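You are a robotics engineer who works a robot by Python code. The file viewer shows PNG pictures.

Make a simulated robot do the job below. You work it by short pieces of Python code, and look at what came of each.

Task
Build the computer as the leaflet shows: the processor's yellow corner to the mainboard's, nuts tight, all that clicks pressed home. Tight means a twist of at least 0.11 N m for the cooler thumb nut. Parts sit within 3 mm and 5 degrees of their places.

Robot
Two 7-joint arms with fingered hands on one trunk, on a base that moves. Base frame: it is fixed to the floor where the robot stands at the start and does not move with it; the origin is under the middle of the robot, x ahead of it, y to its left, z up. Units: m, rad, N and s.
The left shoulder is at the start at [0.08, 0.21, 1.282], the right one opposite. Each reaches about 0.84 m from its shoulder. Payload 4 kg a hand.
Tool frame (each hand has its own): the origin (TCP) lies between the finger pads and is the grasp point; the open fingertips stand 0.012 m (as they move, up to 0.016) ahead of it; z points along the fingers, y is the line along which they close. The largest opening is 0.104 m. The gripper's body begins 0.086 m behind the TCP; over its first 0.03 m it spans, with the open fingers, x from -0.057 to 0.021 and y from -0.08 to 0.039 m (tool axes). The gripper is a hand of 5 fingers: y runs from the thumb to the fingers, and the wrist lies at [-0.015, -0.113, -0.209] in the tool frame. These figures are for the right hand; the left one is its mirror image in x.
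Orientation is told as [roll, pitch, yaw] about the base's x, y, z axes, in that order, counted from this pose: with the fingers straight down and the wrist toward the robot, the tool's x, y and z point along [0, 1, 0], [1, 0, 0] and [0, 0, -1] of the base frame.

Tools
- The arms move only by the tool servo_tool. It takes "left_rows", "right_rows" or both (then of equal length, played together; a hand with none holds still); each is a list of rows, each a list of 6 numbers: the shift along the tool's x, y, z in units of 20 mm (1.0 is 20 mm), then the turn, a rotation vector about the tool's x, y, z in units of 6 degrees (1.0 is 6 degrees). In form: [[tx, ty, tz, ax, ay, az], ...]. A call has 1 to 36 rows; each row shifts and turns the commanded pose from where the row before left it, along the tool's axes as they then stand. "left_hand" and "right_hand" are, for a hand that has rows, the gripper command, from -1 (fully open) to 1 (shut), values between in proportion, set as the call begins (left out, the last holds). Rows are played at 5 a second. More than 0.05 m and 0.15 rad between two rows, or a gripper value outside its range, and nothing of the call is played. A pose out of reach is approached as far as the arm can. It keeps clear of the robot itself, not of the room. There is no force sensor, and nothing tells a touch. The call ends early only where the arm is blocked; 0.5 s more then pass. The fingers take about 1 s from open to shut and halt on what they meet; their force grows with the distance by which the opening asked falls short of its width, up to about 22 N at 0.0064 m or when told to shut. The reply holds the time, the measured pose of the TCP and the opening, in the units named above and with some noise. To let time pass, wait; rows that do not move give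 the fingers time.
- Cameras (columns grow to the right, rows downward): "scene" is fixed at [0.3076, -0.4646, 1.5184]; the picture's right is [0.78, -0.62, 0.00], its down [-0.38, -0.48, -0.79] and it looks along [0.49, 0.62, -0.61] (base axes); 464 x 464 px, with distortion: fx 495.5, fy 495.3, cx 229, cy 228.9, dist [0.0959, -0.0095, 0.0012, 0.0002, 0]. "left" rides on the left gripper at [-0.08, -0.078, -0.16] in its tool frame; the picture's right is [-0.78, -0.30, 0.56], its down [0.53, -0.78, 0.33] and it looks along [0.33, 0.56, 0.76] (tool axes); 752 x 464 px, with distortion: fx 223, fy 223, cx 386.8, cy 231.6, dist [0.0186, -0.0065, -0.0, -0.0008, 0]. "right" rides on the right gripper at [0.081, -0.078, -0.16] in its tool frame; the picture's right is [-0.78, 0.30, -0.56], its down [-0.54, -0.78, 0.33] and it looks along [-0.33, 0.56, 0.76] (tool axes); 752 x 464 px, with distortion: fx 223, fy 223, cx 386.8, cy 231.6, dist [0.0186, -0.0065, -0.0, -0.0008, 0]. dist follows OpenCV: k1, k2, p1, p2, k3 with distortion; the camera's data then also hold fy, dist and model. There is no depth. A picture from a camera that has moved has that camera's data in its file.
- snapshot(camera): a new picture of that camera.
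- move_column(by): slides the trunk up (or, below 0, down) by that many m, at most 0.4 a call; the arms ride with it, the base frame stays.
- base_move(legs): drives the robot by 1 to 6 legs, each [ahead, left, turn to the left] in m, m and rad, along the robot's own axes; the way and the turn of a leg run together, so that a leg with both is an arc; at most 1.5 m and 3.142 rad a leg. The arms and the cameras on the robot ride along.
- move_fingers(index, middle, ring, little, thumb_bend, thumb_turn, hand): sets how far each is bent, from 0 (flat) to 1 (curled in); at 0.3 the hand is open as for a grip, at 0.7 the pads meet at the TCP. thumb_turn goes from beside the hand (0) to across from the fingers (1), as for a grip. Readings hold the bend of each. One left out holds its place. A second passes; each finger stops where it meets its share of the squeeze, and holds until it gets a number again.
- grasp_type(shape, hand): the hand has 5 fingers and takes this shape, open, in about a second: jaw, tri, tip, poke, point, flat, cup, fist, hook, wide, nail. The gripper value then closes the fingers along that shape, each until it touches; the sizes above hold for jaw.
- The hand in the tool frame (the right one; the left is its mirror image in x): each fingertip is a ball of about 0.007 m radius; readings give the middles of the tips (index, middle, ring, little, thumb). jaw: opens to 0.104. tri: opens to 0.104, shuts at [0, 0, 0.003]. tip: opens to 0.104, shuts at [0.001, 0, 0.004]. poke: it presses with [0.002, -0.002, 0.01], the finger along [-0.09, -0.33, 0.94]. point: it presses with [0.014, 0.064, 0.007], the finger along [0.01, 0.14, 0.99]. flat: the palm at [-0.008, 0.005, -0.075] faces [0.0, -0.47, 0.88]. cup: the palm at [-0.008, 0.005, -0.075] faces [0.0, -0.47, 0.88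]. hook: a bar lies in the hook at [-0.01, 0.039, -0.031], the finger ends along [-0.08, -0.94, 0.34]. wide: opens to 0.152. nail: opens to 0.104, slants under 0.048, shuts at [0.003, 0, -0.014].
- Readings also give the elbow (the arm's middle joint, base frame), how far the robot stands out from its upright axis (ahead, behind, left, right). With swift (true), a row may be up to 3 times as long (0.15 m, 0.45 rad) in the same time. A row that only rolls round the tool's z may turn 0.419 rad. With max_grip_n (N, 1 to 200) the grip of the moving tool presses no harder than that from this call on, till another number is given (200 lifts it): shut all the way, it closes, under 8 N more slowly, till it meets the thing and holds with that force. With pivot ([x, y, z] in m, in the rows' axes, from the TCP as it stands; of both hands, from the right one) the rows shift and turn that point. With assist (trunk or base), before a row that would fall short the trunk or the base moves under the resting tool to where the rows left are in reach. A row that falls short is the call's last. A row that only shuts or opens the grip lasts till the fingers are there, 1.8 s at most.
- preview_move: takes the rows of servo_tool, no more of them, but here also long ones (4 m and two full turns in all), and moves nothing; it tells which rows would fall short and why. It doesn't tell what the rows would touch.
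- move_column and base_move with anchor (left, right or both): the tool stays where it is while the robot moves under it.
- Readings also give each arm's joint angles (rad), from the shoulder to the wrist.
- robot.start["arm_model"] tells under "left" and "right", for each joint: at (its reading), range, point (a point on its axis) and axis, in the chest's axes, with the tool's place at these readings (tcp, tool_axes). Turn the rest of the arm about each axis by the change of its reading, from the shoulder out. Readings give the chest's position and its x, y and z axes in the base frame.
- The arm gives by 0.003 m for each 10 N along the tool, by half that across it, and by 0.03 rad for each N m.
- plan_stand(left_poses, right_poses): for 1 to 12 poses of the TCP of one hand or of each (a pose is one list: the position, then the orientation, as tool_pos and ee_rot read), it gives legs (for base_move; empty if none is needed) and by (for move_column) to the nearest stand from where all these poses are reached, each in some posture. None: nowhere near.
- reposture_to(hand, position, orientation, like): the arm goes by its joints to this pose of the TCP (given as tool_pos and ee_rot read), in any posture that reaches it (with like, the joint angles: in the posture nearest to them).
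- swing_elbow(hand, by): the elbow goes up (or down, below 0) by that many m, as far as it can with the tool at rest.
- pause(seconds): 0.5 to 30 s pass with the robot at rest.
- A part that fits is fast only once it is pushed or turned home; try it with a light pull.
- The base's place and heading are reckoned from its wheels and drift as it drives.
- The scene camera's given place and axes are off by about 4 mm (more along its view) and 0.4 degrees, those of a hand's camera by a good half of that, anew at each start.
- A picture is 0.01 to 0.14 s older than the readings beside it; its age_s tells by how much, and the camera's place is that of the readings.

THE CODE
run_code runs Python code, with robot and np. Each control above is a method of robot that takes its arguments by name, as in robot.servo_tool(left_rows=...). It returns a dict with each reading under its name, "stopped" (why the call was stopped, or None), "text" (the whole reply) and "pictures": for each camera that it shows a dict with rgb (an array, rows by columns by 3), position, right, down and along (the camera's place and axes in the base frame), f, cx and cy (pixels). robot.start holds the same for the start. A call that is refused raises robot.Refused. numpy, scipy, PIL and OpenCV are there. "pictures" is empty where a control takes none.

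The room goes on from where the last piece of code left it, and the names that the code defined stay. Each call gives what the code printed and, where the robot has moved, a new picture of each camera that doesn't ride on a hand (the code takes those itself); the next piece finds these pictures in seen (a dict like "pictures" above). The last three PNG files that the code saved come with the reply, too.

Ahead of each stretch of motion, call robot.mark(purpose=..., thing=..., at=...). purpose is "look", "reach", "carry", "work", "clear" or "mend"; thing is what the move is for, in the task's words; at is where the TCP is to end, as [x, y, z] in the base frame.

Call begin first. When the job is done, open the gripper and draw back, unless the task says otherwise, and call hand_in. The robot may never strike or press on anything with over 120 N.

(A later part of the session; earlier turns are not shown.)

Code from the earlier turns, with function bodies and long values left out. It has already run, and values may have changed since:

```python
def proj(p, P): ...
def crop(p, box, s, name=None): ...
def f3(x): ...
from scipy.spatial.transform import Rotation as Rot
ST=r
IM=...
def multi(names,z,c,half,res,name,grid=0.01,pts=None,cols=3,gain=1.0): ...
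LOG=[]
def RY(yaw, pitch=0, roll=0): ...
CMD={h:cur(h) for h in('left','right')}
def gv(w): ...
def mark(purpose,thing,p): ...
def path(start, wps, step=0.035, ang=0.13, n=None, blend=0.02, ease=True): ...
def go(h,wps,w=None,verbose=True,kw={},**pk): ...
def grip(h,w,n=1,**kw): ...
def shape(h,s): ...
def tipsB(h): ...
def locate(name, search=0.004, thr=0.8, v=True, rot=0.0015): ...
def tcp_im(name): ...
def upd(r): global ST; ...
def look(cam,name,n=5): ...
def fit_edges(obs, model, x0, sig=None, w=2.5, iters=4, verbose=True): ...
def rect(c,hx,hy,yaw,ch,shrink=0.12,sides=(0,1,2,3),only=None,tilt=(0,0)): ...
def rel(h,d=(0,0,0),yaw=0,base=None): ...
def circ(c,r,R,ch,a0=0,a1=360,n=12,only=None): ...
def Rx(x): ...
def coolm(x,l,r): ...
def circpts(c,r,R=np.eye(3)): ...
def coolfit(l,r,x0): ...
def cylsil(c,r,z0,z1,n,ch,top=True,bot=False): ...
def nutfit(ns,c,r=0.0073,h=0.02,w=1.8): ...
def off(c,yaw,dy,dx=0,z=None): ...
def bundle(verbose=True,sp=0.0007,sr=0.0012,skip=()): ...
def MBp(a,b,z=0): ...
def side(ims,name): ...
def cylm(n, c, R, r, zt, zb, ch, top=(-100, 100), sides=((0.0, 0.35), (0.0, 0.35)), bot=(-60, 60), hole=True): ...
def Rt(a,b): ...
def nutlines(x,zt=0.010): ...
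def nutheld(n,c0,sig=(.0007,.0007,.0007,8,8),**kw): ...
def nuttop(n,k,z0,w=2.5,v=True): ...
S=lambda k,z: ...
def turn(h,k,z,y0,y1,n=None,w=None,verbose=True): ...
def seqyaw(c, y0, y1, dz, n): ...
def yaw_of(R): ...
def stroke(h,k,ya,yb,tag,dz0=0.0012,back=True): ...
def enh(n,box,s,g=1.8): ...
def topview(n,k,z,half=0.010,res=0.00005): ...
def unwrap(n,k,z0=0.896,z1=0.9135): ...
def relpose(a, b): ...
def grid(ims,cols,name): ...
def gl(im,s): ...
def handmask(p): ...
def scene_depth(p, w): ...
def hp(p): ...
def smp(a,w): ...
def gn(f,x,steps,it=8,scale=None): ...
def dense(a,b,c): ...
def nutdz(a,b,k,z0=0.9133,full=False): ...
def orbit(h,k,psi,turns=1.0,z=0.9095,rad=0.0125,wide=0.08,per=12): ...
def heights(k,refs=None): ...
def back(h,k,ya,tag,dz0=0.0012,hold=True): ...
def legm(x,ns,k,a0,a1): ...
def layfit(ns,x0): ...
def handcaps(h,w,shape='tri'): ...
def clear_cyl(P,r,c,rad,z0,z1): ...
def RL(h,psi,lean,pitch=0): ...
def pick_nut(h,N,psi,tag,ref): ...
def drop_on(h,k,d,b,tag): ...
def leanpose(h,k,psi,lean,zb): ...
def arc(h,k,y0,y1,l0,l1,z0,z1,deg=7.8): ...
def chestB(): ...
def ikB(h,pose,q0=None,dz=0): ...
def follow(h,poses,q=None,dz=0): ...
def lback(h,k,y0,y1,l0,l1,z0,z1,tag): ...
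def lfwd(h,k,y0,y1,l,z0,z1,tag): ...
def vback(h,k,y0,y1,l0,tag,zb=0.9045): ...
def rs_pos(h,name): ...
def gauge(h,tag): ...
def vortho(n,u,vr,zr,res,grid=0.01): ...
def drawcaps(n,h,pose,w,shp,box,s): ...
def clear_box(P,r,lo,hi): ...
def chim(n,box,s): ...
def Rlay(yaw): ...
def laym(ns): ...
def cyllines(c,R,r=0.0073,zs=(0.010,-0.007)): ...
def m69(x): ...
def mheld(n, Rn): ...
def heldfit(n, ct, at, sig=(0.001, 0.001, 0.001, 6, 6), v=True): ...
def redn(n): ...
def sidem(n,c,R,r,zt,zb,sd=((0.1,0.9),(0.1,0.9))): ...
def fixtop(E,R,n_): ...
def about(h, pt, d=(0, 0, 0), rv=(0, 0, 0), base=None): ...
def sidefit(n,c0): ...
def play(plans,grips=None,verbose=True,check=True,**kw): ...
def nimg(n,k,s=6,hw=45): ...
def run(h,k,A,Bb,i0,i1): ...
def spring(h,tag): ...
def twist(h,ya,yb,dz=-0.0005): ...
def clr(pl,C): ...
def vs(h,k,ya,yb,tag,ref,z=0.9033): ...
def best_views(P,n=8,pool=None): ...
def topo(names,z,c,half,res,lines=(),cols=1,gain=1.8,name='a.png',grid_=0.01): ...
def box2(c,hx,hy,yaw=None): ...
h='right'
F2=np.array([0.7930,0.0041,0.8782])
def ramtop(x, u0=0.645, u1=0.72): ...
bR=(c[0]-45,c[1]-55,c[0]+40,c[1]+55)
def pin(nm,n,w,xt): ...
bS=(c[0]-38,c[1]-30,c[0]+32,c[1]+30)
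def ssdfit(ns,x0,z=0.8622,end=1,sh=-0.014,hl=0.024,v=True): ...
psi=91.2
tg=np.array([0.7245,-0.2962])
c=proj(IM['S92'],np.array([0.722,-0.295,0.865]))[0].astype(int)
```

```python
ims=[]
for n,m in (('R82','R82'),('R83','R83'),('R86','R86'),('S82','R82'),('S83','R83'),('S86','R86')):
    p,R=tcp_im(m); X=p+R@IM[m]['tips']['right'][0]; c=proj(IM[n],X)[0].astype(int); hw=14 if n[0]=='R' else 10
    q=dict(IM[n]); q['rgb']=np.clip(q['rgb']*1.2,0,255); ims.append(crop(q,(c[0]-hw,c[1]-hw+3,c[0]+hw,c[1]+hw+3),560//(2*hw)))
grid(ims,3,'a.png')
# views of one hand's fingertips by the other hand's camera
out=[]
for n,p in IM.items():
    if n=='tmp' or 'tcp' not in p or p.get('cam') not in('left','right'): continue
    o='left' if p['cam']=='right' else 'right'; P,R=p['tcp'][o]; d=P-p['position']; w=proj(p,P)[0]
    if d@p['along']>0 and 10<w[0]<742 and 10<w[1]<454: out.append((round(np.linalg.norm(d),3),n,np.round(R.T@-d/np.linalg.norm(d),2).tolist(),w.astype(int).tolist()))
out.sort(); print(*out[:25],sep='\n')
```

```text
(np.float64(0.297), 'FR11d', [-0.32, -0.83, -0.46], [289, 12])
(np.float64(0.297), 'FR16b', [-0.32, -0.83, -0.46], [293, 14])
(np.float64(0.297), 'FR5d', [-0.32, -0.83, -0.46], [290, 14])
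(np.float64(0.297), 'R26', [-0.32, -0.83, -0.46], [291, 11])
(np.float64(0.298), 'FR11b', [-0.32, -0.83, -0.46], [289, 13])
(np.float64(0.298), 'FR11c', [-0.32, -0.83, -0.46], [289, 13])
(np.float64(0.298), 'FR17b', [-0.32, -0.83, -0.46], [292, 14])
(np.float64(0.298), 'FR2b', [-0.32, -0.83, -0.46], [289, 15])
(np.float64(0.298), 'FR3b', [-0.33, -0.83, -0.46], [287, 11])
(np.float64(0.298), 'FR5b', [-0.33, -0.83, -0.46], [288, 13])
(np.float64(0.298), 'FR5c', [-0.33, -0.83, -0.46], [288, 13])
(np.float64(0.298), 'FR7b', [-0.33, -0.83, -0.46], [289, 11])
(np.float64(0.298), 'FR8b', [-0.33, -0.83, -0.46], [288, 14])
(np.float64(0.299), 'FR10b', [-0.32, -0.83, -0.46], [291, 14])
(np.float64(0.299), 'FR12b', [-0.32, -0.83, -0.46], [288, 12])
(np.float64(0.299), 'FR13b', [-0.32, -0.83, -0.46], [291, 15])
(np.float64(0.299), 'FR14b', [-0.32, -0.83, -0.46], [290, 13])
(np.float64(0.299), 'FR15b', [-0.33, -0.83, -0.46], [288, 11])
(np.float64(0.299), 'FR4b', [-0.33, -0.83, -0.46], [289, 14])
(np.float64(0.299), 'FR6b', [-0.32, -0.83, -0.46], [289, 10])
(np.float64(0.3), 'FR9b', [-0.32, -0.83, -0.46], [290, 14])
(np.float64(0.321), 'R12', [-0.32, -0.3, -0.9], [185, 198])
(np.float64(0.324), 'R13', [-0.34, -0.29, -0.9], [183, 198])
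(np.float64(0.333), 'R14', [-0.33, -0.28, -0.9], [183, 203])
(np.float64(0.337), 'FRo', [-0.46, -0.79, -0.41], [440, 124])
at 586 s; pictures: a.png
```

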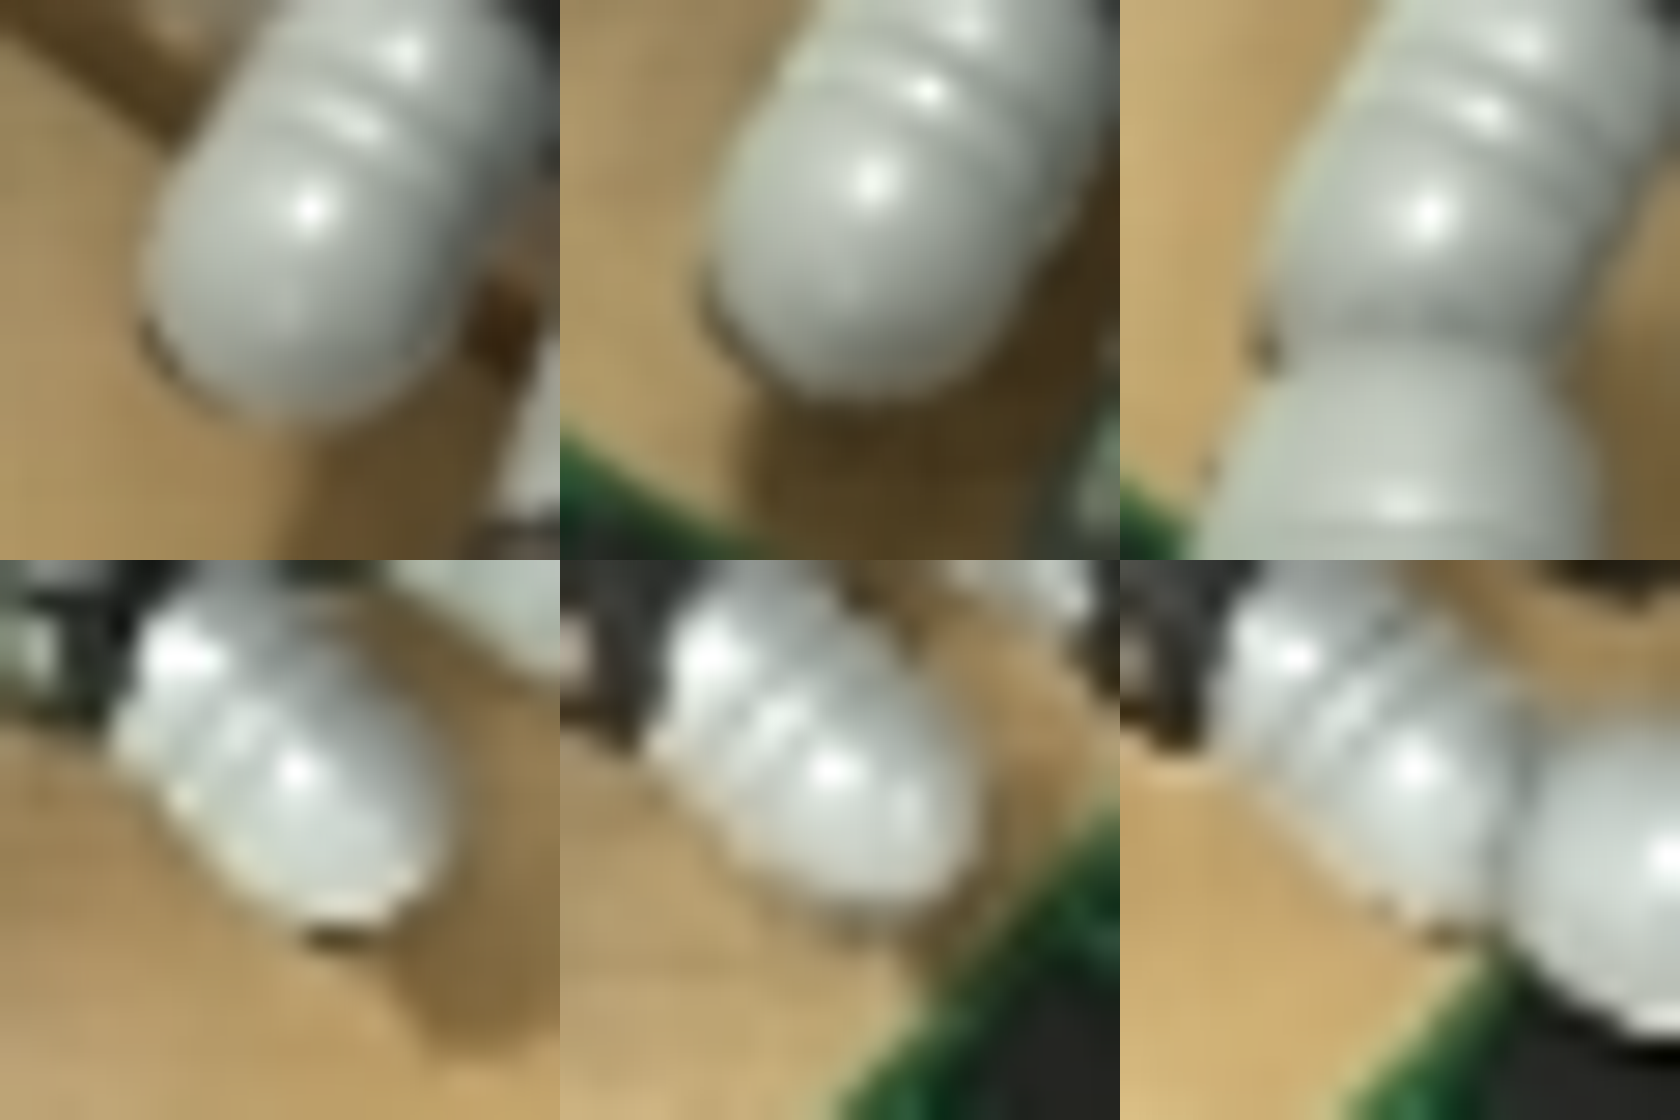

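```python
def nailpose(c,psi,pitch,depth,o=(0.0028,-0.0004,-0.0066)):
    R=RY(psi,pitch); return (np.array(c,float)-R@np.array(o)-[0,0,depth],R)
cS_=np.array([0.7215,-0.2968,0.861]); psi=92.5; pt=3.5
play({h:[nailpose(cS_,psi,1.5,-0.006),nailpose(cS_,psi,pt,-0.006),nailpose(cS_,psi,pt,-0.005)]},{h:gv(0.025)})
look(h,'R94',10); p,R=locate('R94',v=False); xs=ssdfit(['R94'],[0.7215,-0.2958,3]); print(f3(p),f3(CMD[h][0]),tipsB(h)[[0,4]].round(4))
cS_=np.array([xs[0],max(xs[1]-0.0008,-0.2972),0.861]); psi=90+xs[2]
play({h:[nailpose(cS_,psi,pt,d) for d in (-0.002,0.002,0.005,0.007)]})
print(ST['right_fingertips'][0],ST['right_fingertips'][4])
grip(h,0.0,n=4)
print(ST['right_fingertips'],ST['right_bend'])
look(h,'R95',20); print(locate('R95',v=False)[0]); look('scene','S95',30)
side([enh('S95',(c[0]-30,c[1]-30,c[0]+22,c[1]+20),18,1.6),enh('R95',(375,240,415,290),18,1.8)],'a.png') if False else None
c=proj(IM['S95'],np.array([0.722,-0.295,0.865]))[0].astype(int)
side([enh('S95',(c[0]-30,c[1]-30,c[0]+22,c[1]+20),18,1.6),enh('R95',(375,240,415,290),18,1.8)],'a.png')
```

```text
right pos [ 0.7246 -0.2959  0.86  ] rpy [2.000e-02 3.490e+00 9.251e+01] w 0.0245 cmd-meas [-0.3 -0.8 -0.6] [-0.01 -0.02 -0.01] t 587.4
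fit [ 0.7222 -0.2971  4.9819] sd [1.000e-04 1.000e-04 2.141e-01] n 54 rms 0.1486
[ 0.7246 -0.2959  0.8595] [ 0.7243 -0.2967  0.8594] [[ 0.7219 -0.2761  0.8727]
 [ 0.7226 -0.3147  0.8764]]
right pos [ 0.7263 -0.2949  0.8535] rpy [9.000e-02 2.990e+00 9.519e+01] w 0.0256 cmd-meas [-1.3 -2.  -6.1] [-0.5  -0.13 -0.21] t 588.7
[0.0032, 0.0175, -0.0158] [0.0028, -0.0197, -0.0152]
right pos [ 0.7255 -0.2939  0.8527] rpy [9.000e-02 3.160e+00 9.519e+01] w 0.018 cmd-meas [-0.5 -3.1 -5.3] [-0.33 -0.12 -0.21] t 590.4
[[0.0043, 0.0159, -0.0163], [-0.0082, -0.0029, -0.0532], [-0.0249, -0.0056, -0.0597], [-0.0373, -0.0082, -0.0667], [0.0036, -0.0146, -0.0156]] [0.74, 0.97, 0.98, 0.99, 0.5, 1.0]
[ 0.72605211 -0.29300404  0.85335666]
at 590 s; pictures: scene, a.png
```

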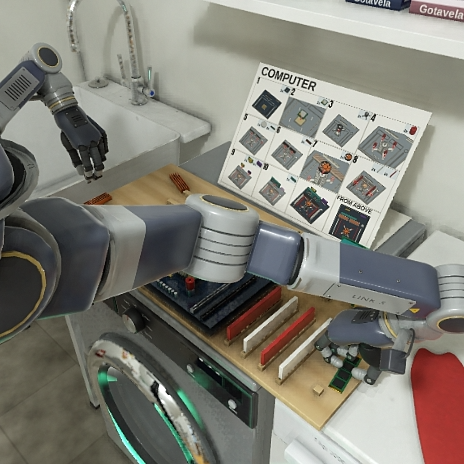

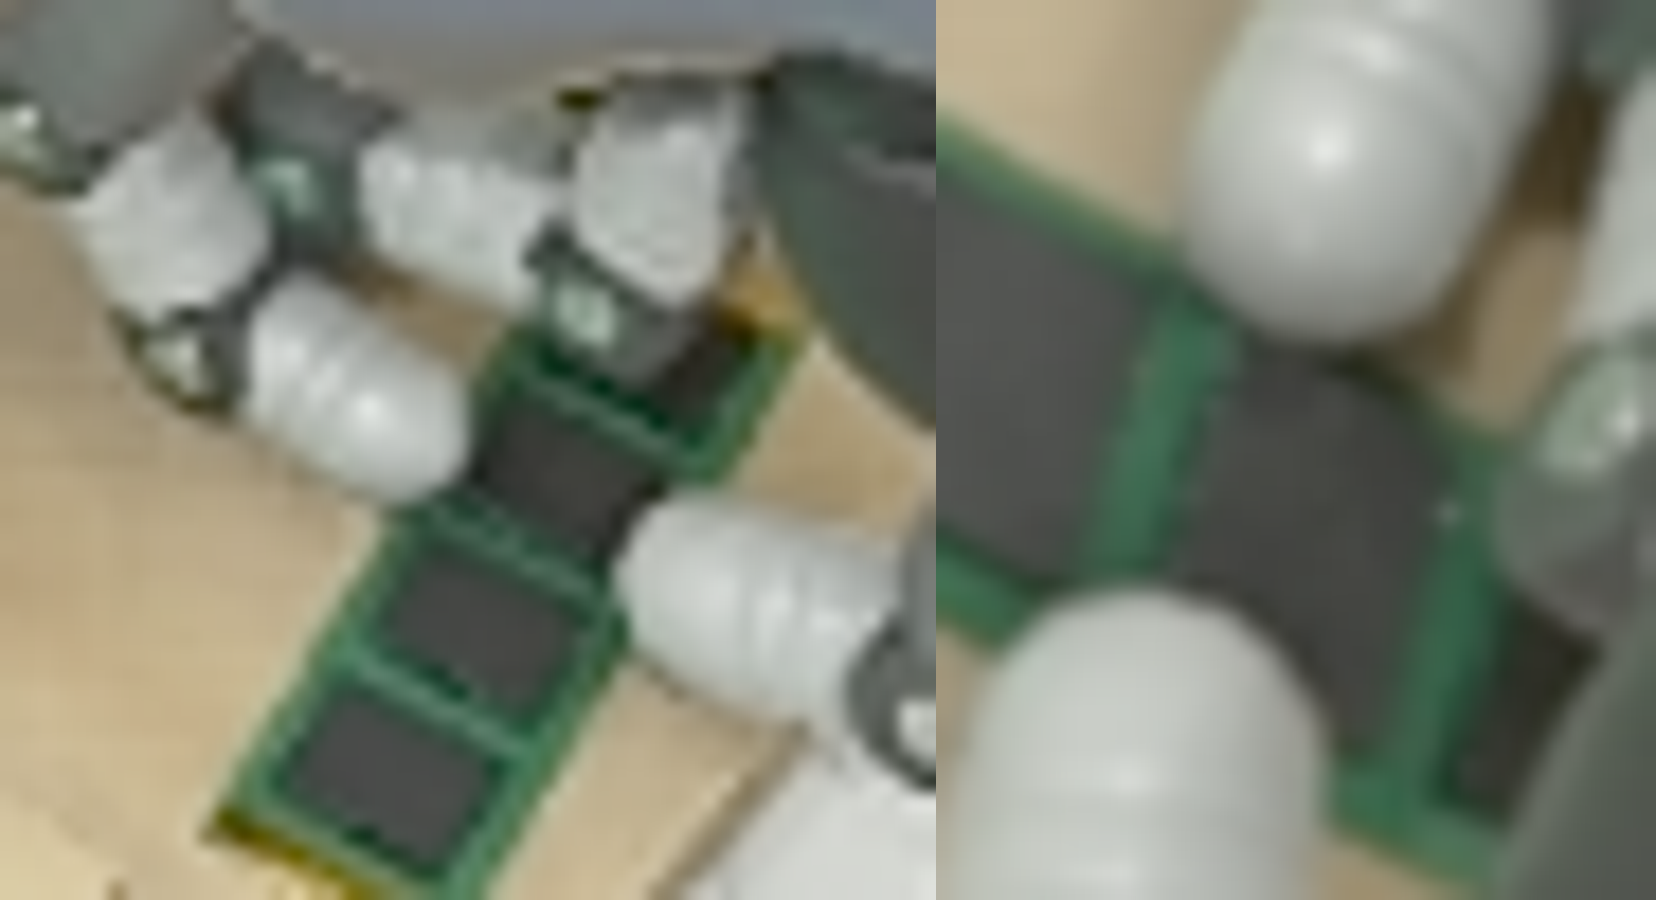

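```python
def ssdw(n,x0):
    def m(x):
        a=np.radians(x[2]); e=np.array([np.cos(a),np.sin(a),0]); c=np.array([x[0],x[1],0.8622])
        return rect(c-e*0.023,0.016,x[3],x[2],(-1,0,0),sides=(2,3))+rect(c,0.0397,0.011,x[2],(0,0,-1),sides=(1,))
    return fit_edges([n],m,np.r_[x0,0.011],(.002,.002,3,.001),w=2.5,iters=5)
for n,y in (('R84',0),('R87',0.6),('R90',1.3),('R92',2.9),('R93',3.5),('R94',5),('R95',6.5)): print(n,end=' '); ssdw(n,[0.722,-0.2915 if n=='R84' else -0.296,y])
for n in ('R92','R93','R95'):
    p,R=tcp_im(n); print(n,(p+IM[n]['tips']['right'][[0,4]]@R.T).round(4).tolist())
```

```text
R84 fit [ 0.7223 -0.2925  0.3205  0.0112] sd [1.000e-04 1.000e-04 3.156e-01 0.000e+00] n 44 rms 0.1141
R87 fit [ 0.7229 -0.2974  0.8088  0.0111] sd [1.000e-04 1.000e-04 3.099e-01 0.000e+00] n 44 rms 0.1076
R90 fit [ 0.722  -0.2966  1.5031  0.0111] sd [1.000e-04 1.000e-04 3.214e-01 1.000e-04] n 42 rms 0.1116
R92 fit [ 0.7218 -0.2961  2.7439  0.0111] sd [1.000e-04 1.000e-04 3.125e-01 0.000e+00] n 44 rms 0.1197
R93 fit [ 0.7213 -0.2974  4.3101  0.0111] sd [1.000e-04 1.000e-04 3.149e-01 0.000e+00] n 44 rms 0.1367
R94 fit [ 0.7222 -0.2971  4.8838  0.0111] sd [1.000e-04 1.000e-04 3.121e-01 0.000e+00] n 44 rms 0.1175
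R95 fit [ 0.7221 -0.2956  7.0103  0.0105] sd [1.000e-04 3.000e-04 8.898e-01 2.000e-04] n 14 rms 0.235
R92 [[0.7217, -0.2796, 0.8685], [0.7217, -0.3119, 0.869]]
R93 [[0.7207, -0.2835, 0.8703], [0.722, -0.3112, 0.8712]]
R95 [[0.7203, -0.2767, 0.8688], [0.7237, -0.307, 0.8697]]
at 590 s; pictures: none, as the robot has not moved
```

```python
multi(['R94','R95','S95'],0.8622,(0.72,-0.297),(0.05,0.028),0.00011,'a.png',gain=1.3)
for y in (8,10,12): ssdw('R95',[0.722,-0.2925,y])
```

```text
fit [ 0.7218 -0.2925  8.3855  0.0111] sd [1.000e-04 1.000e-04 3.104e-01 0.000e+00] n 44 rms 0.1415
fit [ 0.7218 -0.2924  8.4797  0.0111] sd [1.000e-04 1.000e-04 3.111e-01 0.000e+00] n 44 rms 0.1308
fit [ 0.7218 -0.2924  8.5013  0.0111] sd [1.0e-04 1.0e-04 3.1e-01 0.0e+00] n 44 rms 0.1445
at 590 s; pictures: a.png
```

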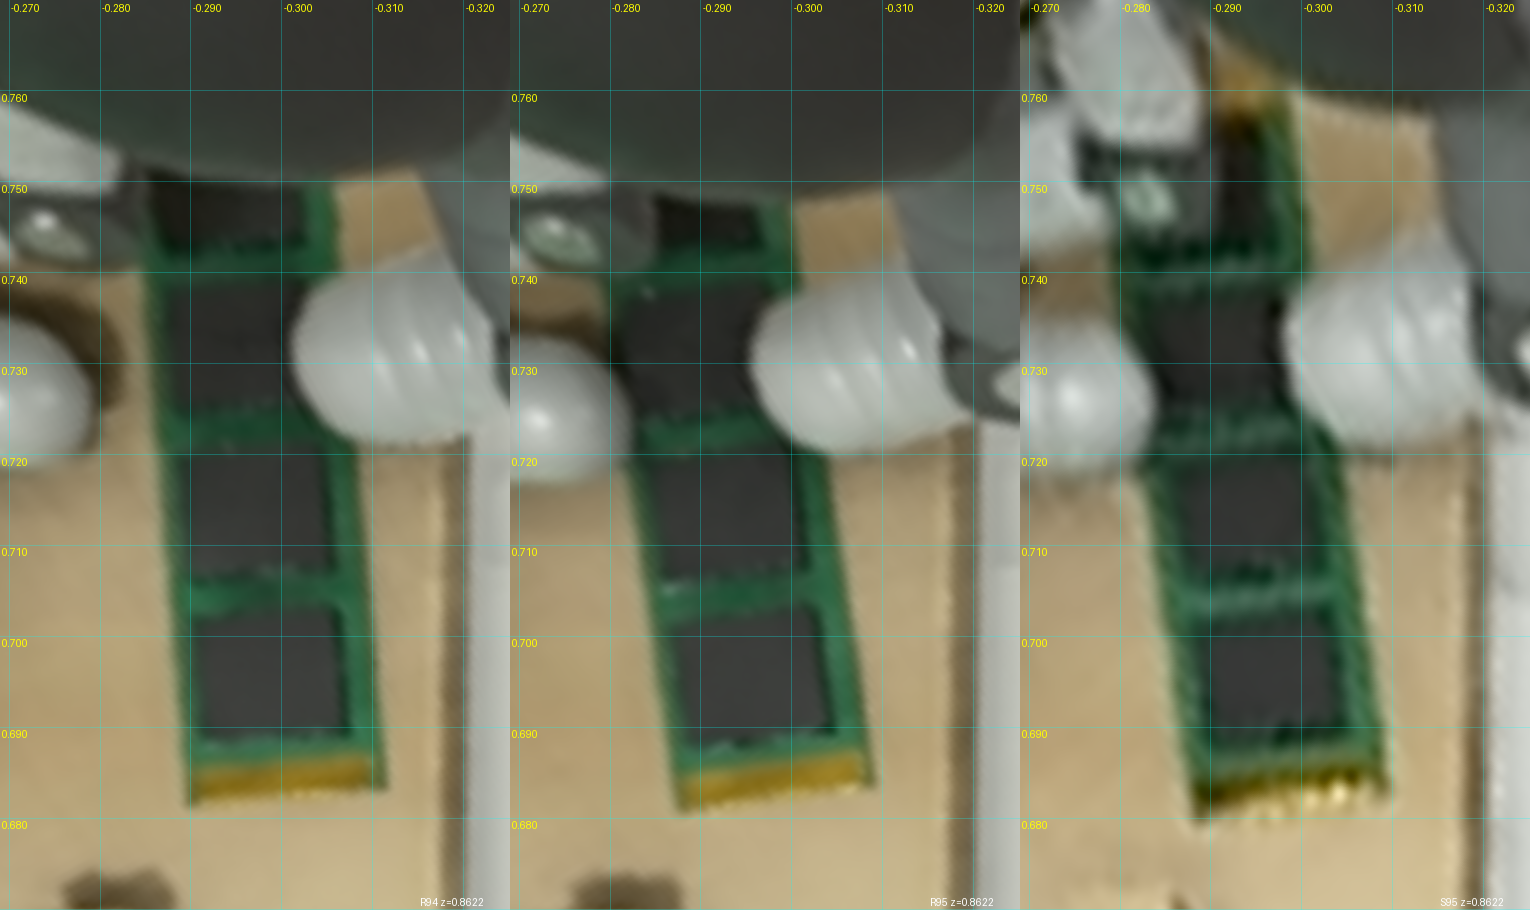

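```python
def ballpose(c,psi,pitch,o=(0.002,0.023,-0.0135)):
    R=RY(psi,pitch); return (np.array(c,float)-R@np.array(o),R)
mark('mend','SSD',(0.70,-0.32,0.858))
ZB=0.861+0.0078
x=np.array([0.7218,-0.2924,8.45]); e=np.array([np.cos(np.radians(x[2])),np.sin(np.radians(x[2]))]); n_=np.array([-e[1],e[0]])
b0=x[:2]-0.028*e+0.0175*n_; print(b0)
c=CMD[h]
pl=[rel(h,(0,0,0.006)),rel(h,(0,0,0.011)),rel(h,(0,0,0.013))]
pl+=path(pl[-1],[ballpose(np.r_[b0,ZB+0.005],95,9),ballpose(np.r_[b0,ZB],95,9)],step=0.008,blend=0.003,ease=False)
icr=x[:2]+0.025*e
def swing(b,icr,deg,n): return [icr+Rot.from_euler('z',deg*t,degrees=True).apply(np.r_[b-icr,0])[:2] for t in np.arange(1,n+1)/n]
B=swing(b0,icr,38,6)
pl+=[ballpose(np.r_[b,ZB],95,9) for b in B]
play({h:pl},{h:gv(0.030)})
look(h,'R96',10); p,R=locate('R96',v=False); look('scene','S96',10); print(f3(p+R@np.array(ST['right_fingertips'][0])),B[-1])
multi(['R96','S96'],0.8622,(0.72,-0.305),(0.06,0.06),0.00016,'a.png',gain=1.3)
```

```text
[ 0.69153239 -0.27920447]
right pos [ 0.7017 -0.3387  0.859 ] rpy [-4.000e-02  8.840e+00  9.518e+01] w 0.0293 cmd-meas [-0.2 -1.   0.1] [-0.16  0.02 -0.18] t 593.6
[ 0.6979 -0.3144  0.8691] [ 0.69732875 -0.31508205]
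at 594 s; pictures: scene, a.png
```

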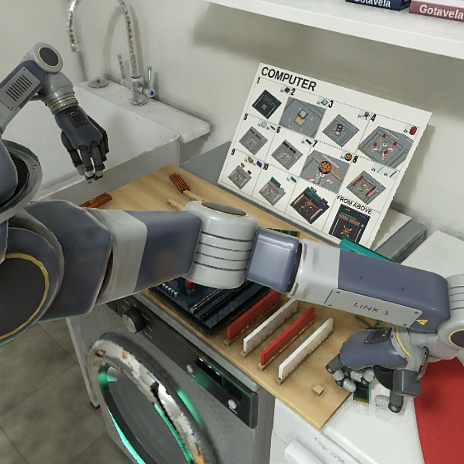

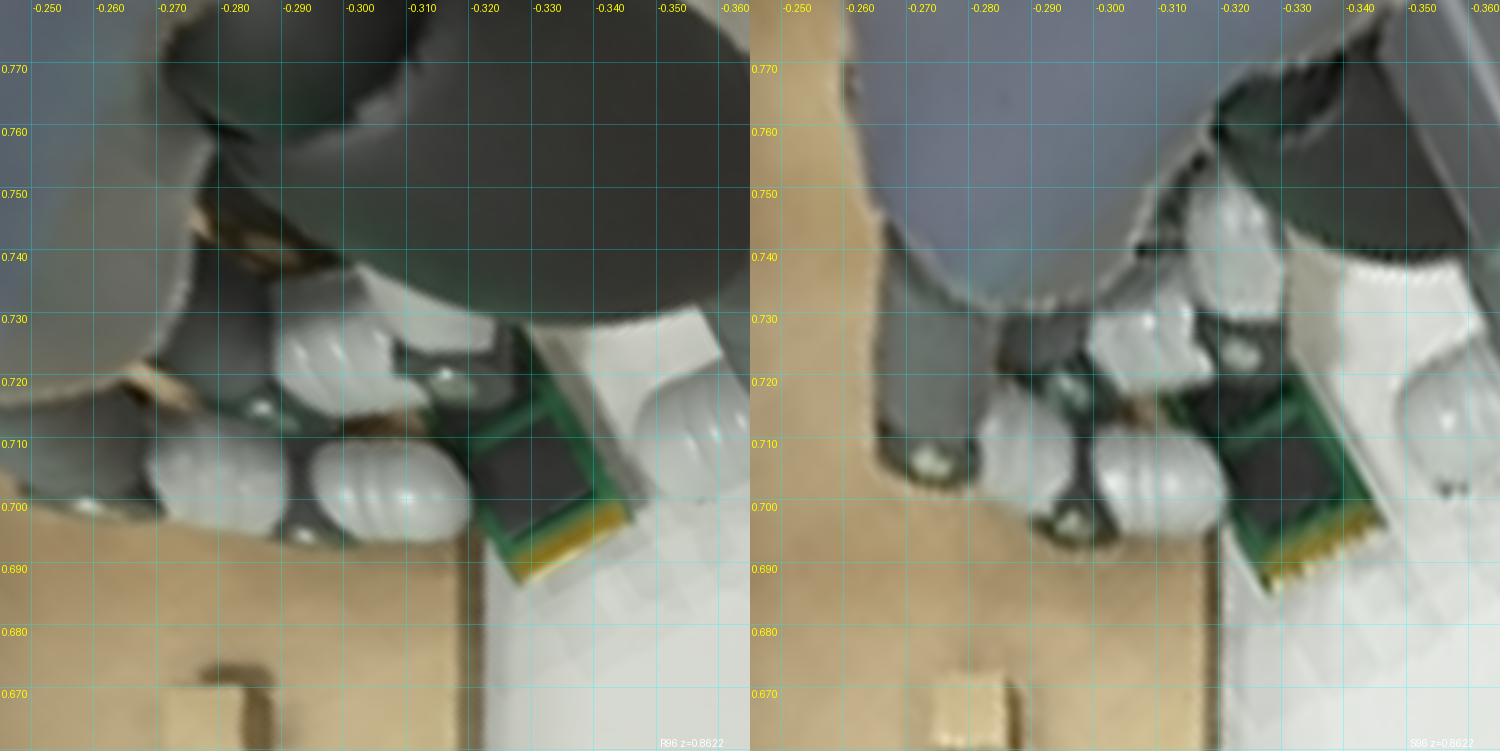

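```python
def cage(c,yaw,z,dpsi=-40.1): return nailpose(np.r_[c,z],yaw+dpsi,0,0,o=(0.0018,0.0,-0.0062))
c0=np.array([0.7256,-0.3164]); y0=31
go(h,[rel(h,(-0.001,0.002,0.015)),cage(c0,y0+30,0.882),cage(c0,y0,0.872)],w=0.037,ang=0.14,blend=0.006)
look(h,'R97',10); p,R=locate('R97',v=False); look('scene','S97',10); print(f3(p),f3(CMD[h][0]),ST['right_fingertips'][0],ST['right_fingertips'][4],ST['right_elbow'])
multi(['R97','S97'],0.8622,(0.72,-0.305),(0.06,0.06),0.00016,'a.png',gain=1.3,pts=[c0])
```

```text
right pos [ 0.7254 -0.317   0.866 ] rpy [ 0.34 -0.07 -9.1 ] w 0.036 cmd-meas [-0.1 -1.2 -0.2] [-0.32  0.12  0.  ] t 597.0
few marks ['gfan2']
Traceback (most recent call last):
  File "code162", line 4, in <module>
    look(h,'R97',10); p,R=locate('R97',v=False); look('scene','S97',10); print(f3(p),f3(CMD[h][0]),ST['right_fingertips'][0],ST['right_fingertips'][4],ST['right_elbow'])
                      ^^^
TypeError: cannot unpack non-iterable NoneType object
at 597 s; pictures: scene
```

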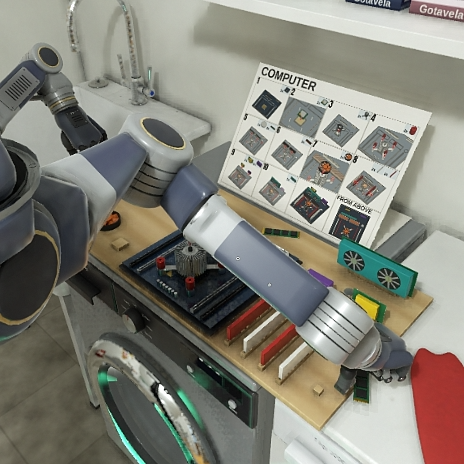

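```python
def loc(n):
    r=locate(n,v=False); return r if r is not None else tcp_im(n)
p,R=tcp_im('R97'); look('scene','S97',10); print(f3(p),f3(CMD[h][0]),ST['right_fingertips'][0],ST['right_fingertips'][4],ST['right_elbow'],ST['right_joint angles'])
multi(['R97','S97'],0.8622,(0.72,-0.305),(0.06,0.06),0.00016,'a.png',gain=1.3,pts=[c0])
crop(IM['R97'],(0,0,752,464),2,'b.png')
```

```text
[ 0.7254 -0.317   0.866 ] [ 0.7253 -0.3182  0.8658] [0.0017, 0.0261, -0.0133] [0.001, -0.0257, -0.0151] [0.5696, 0.032, 1.2063] [-0.408, 1.278, 2.075, 1.604, -0.478, -0.986, -1.585]
at 597 s; pictures: a.png, b.png
```

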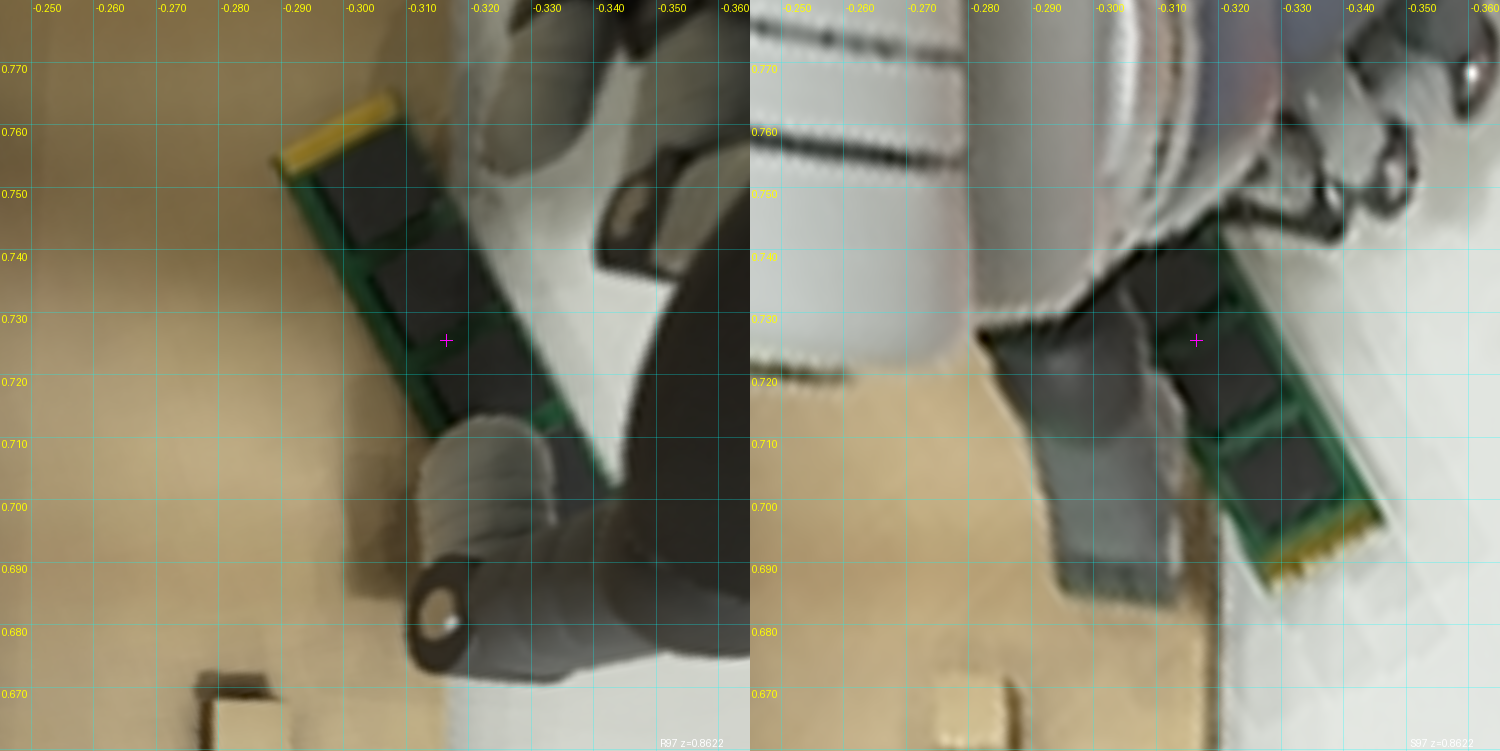

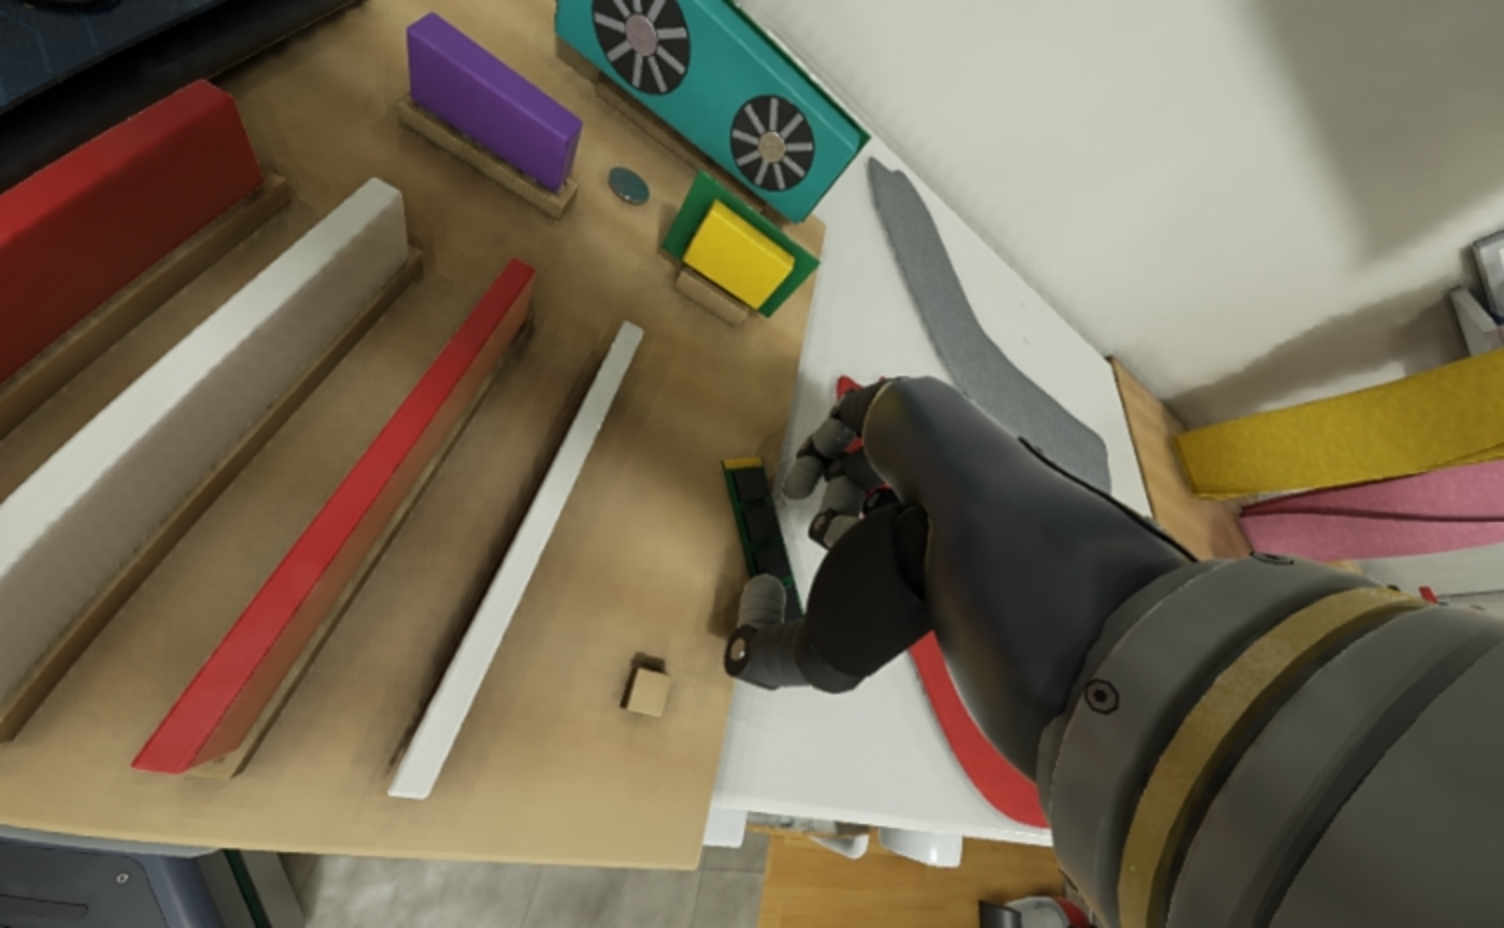

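```python
c0=np.array([0.7256,-0.3175]); y0=29.8; c1=np.array([0.7225,-0.3100])
pl=[cage(c0,y0-3,0.867),cage(c0,y0-3,0.8625),cage(c0,y0-2,0.8613)]
for t in np.arange(1,11)/10: pl.append(cage(c0+(c1-c0)*min(1,t*2.0)**0.8,y0+(91.5-y0)*t,0.8613))
play({h:pl})
look(h,'R98',10); p,R=loc('R98'); look('scene','S98',10); print(f3(p),f3(CMD[h][0]),ST['right_fingertips'][0],ST['right_fingertips'][4],ST['right_elbow'])
multi(['R98','S98'],0.8622,(0.72,-0.305),(0.06,0.06),0.00016,'a.png',gain=1.3,pts=[c1])
```

```text
right pos [ 0.7243 -0.3105  0.8559] rpy [-0.13 -0.26 51.46] w 0.0366 cmd-meas [-0.4 -0.6 -0.8] [-0.12  0.26 -0.06] t 600.1
[ 0.7242 -0.3108  0.8549] [ 0.7239 -0.3111  0.8551] [0.0019, 0.0257, -0.0137] [0.0022, -0.0268, -0.0148] [0.5864, -0.0544, 1.1481]
at 600 s; pictures: scene, a.png
```

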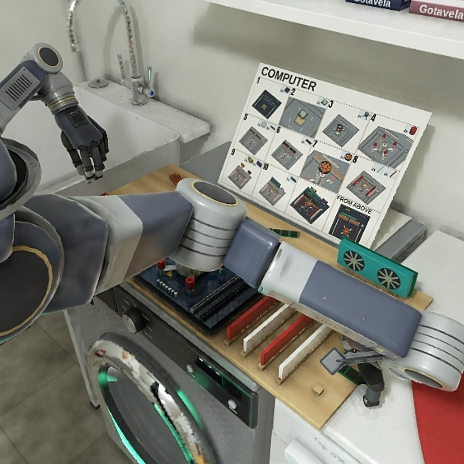

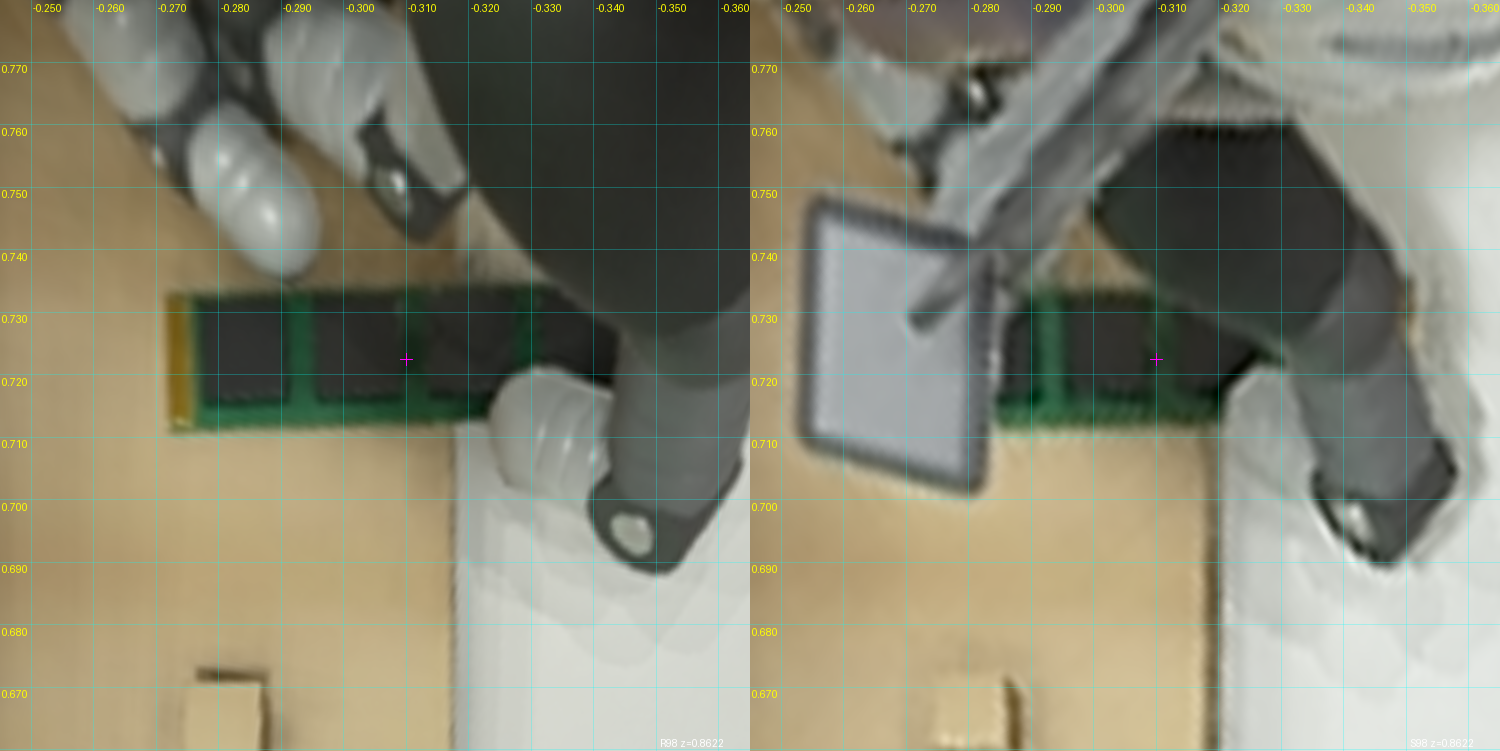

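```python
def ssdm(c,yaw,ends=(1,),sh=0,hl=0.036,R=None):
    R=Rot.from_euler('z',yaw,degrees=True).as_matrix() if R is None else R; c=np.array(c); ex,ey=R[:,0],R[:,1]; E=[]
    for s in (1,-1): E.append((c+ey*s*0.011+ex*(sh-hl),c+ey*s*0.011+ex*(sh+hl),(-1,0,0),ey*s))
    for s in ends: E.append((c+ex*s*0.0397-ey*0.009,c+ex*s*0.0397+ey*0.009,(0,0,-1),ex*s))
    return E
xs=fit_edges(['R98'],lambda x:ssdm((x[0],x[1],0.8622),x[2],(1,),0.018,0.021),[0.7232,-0.3113,91.5],(.002,.002,3),w=2.5,iters=5)
psi=xs[2]-90; e=np.array([np.cos(np.radians(xs[2])),np.sin(np.radians(xs[2]))]); G=xs[:2]-0.0255*e
mark('reach','SSD',np.r_[G,0.869])
play({h:[rel(h,(0,0,0.004),-3),rel(h,(0,0,0.010),-4)]+path(rel(h,(0,0,0.010),-4),[(np.r_[G,0.888],RY(psi))],ease=False)})
shape(h,'tri')
play({h:[CMD[h]]+[(np.r_[G,z],RY(psi)) for z in (0.884,0.879)]},{h:gv(0.032)})
look(h,'R99',10); p,R=loc('R99'); print(f3(p),f3(CMD[h][0]),np.array(ST['right_fingertips'])[[0,1,4]].tolist())
xs2=fit_edges(['R99'],lambda x:ssdm((x[0],x[1],0.8622),x[2],(1,),0.014,0.025),xs,(.002,.002,3),w=2.5,iters=5)
enh('R99',(310,200,460,320),7,1.4).save('a.png')
```

```text
fit [ 0.7231 -0.3113 91.7636] sd [1.000e-04 1.000e-04 2.493e-01] n 56 rms 0.1468
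right pos [ 0.7256 -0.3364  0.8881] rpy [ 0.02 -0.33  1.71] w 0.0374 cmd-meas [-1.7 -0.3 -0.1] [-0.03  0.33  0.05] t 602.3
right tri [0.31, 0.35, 0.95, 0.96, 0.31, 0.97] [[0.0064, 0.0569, 0.0029], [-0.009, 0.0519, 0.004], [-0.0247, -0.0063, -0.0559], [-0.0361, -0.0077, -0.0614], [0.0008, -0.058, 0.0021]] 0.0984
right pos [ 0.7247 -0.3365  0.8792] rpy [-0.01 -0.18  1.89] w 0.0308 cmd-meas [-0.9 -0.3 -0.2] [ 0.    0.18 -0.13] t 605.4
few marks ['gfan2']
[ 0.7247 -0.3365  0.8792] [ 0.7239 -0.3368  0.879 ] [[0.0093, 0.0225, 0.0042], [-0.0084, 0.0233, 0.0048], [0.0007, -0.0243, 0.0033]]
fit [ 0.7235 -0.3116 92.1562] sd [1.000e-04 1.000e-04 1.602e-01] n 67 rms 0.1264
at 605 s; pictures: scene, a.png
```

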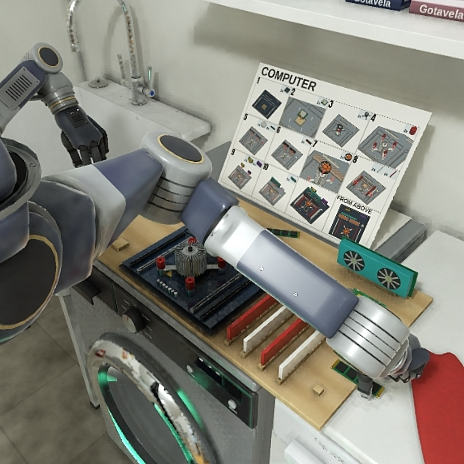

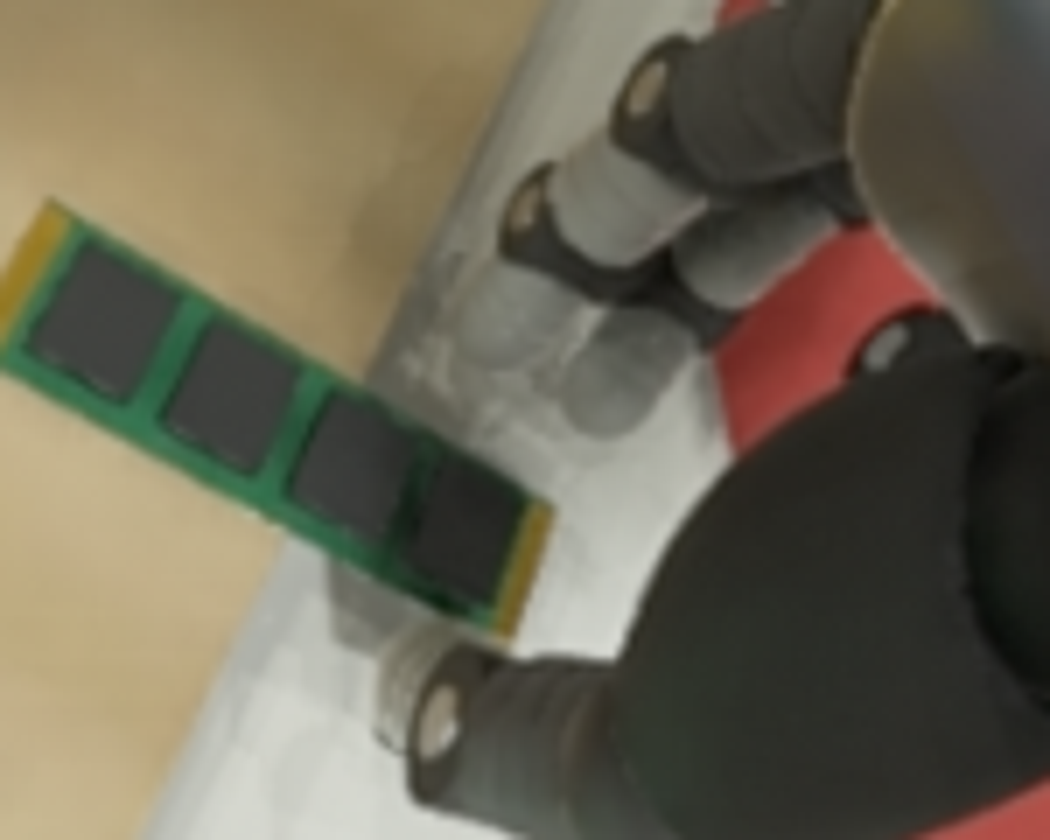

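```python
psi=2.0; G=np.array([0.7238,-0.3368])
play({h:[(np.r_[G,z],RY(psi)) for z in (0.875,0.871,0.8684)]},verbose=False)
grip(h,0.0,max_grip_n=5)
print(np.array(ST['right_fingertips'])[[0,1,4]].tolist())
look(h,'R100',10); p0,R0_=loc('R100')
mark('carry','SSD',F2+[0,-0.0255,0.011])
play({h:[rel(h,(0,0,z)) for z in (0.003,0.009,0.017,0.025)]})
print(np.array(ST['right_fingertips'])[[0,1,4]].tolist())
look(h,'R101',10); p,R=loc('R101')
side([enh(n,(300,200,440,320),6,1.4) for n in('R100','R101')],'a.png')
```

```text
right pos [ 0.7247 -0.3363  0.8686] rpy [-0.09 -0.2   1.92] w 0.0104 cmd-meas [-0.9 -0.5 -0.2] [0.08 0.2  0.08] t 607.5
[[0.0087, 0.0137, 0.0034], [-0.009, 0.0087, 0.0043], [-0.0002, -0.0133, 0.0035]]
few marks ['gfan2']
right pos [ 0.724  -0.3361  0.8937] rpy [-0.08 -0.22  1.86] w 0.0001 cmd-meas [-0.2 -0.7 -0.3] [0.07 0.22 0.14] t 608.8
[[0.0088, 0.0054, 0.0046], [-0.0077, 0.0042, 0.0048], [0.0001, -0.0061, 0.0033]]
few marks ['gfan2']
at 609 s; pictures: scene, a.png
```

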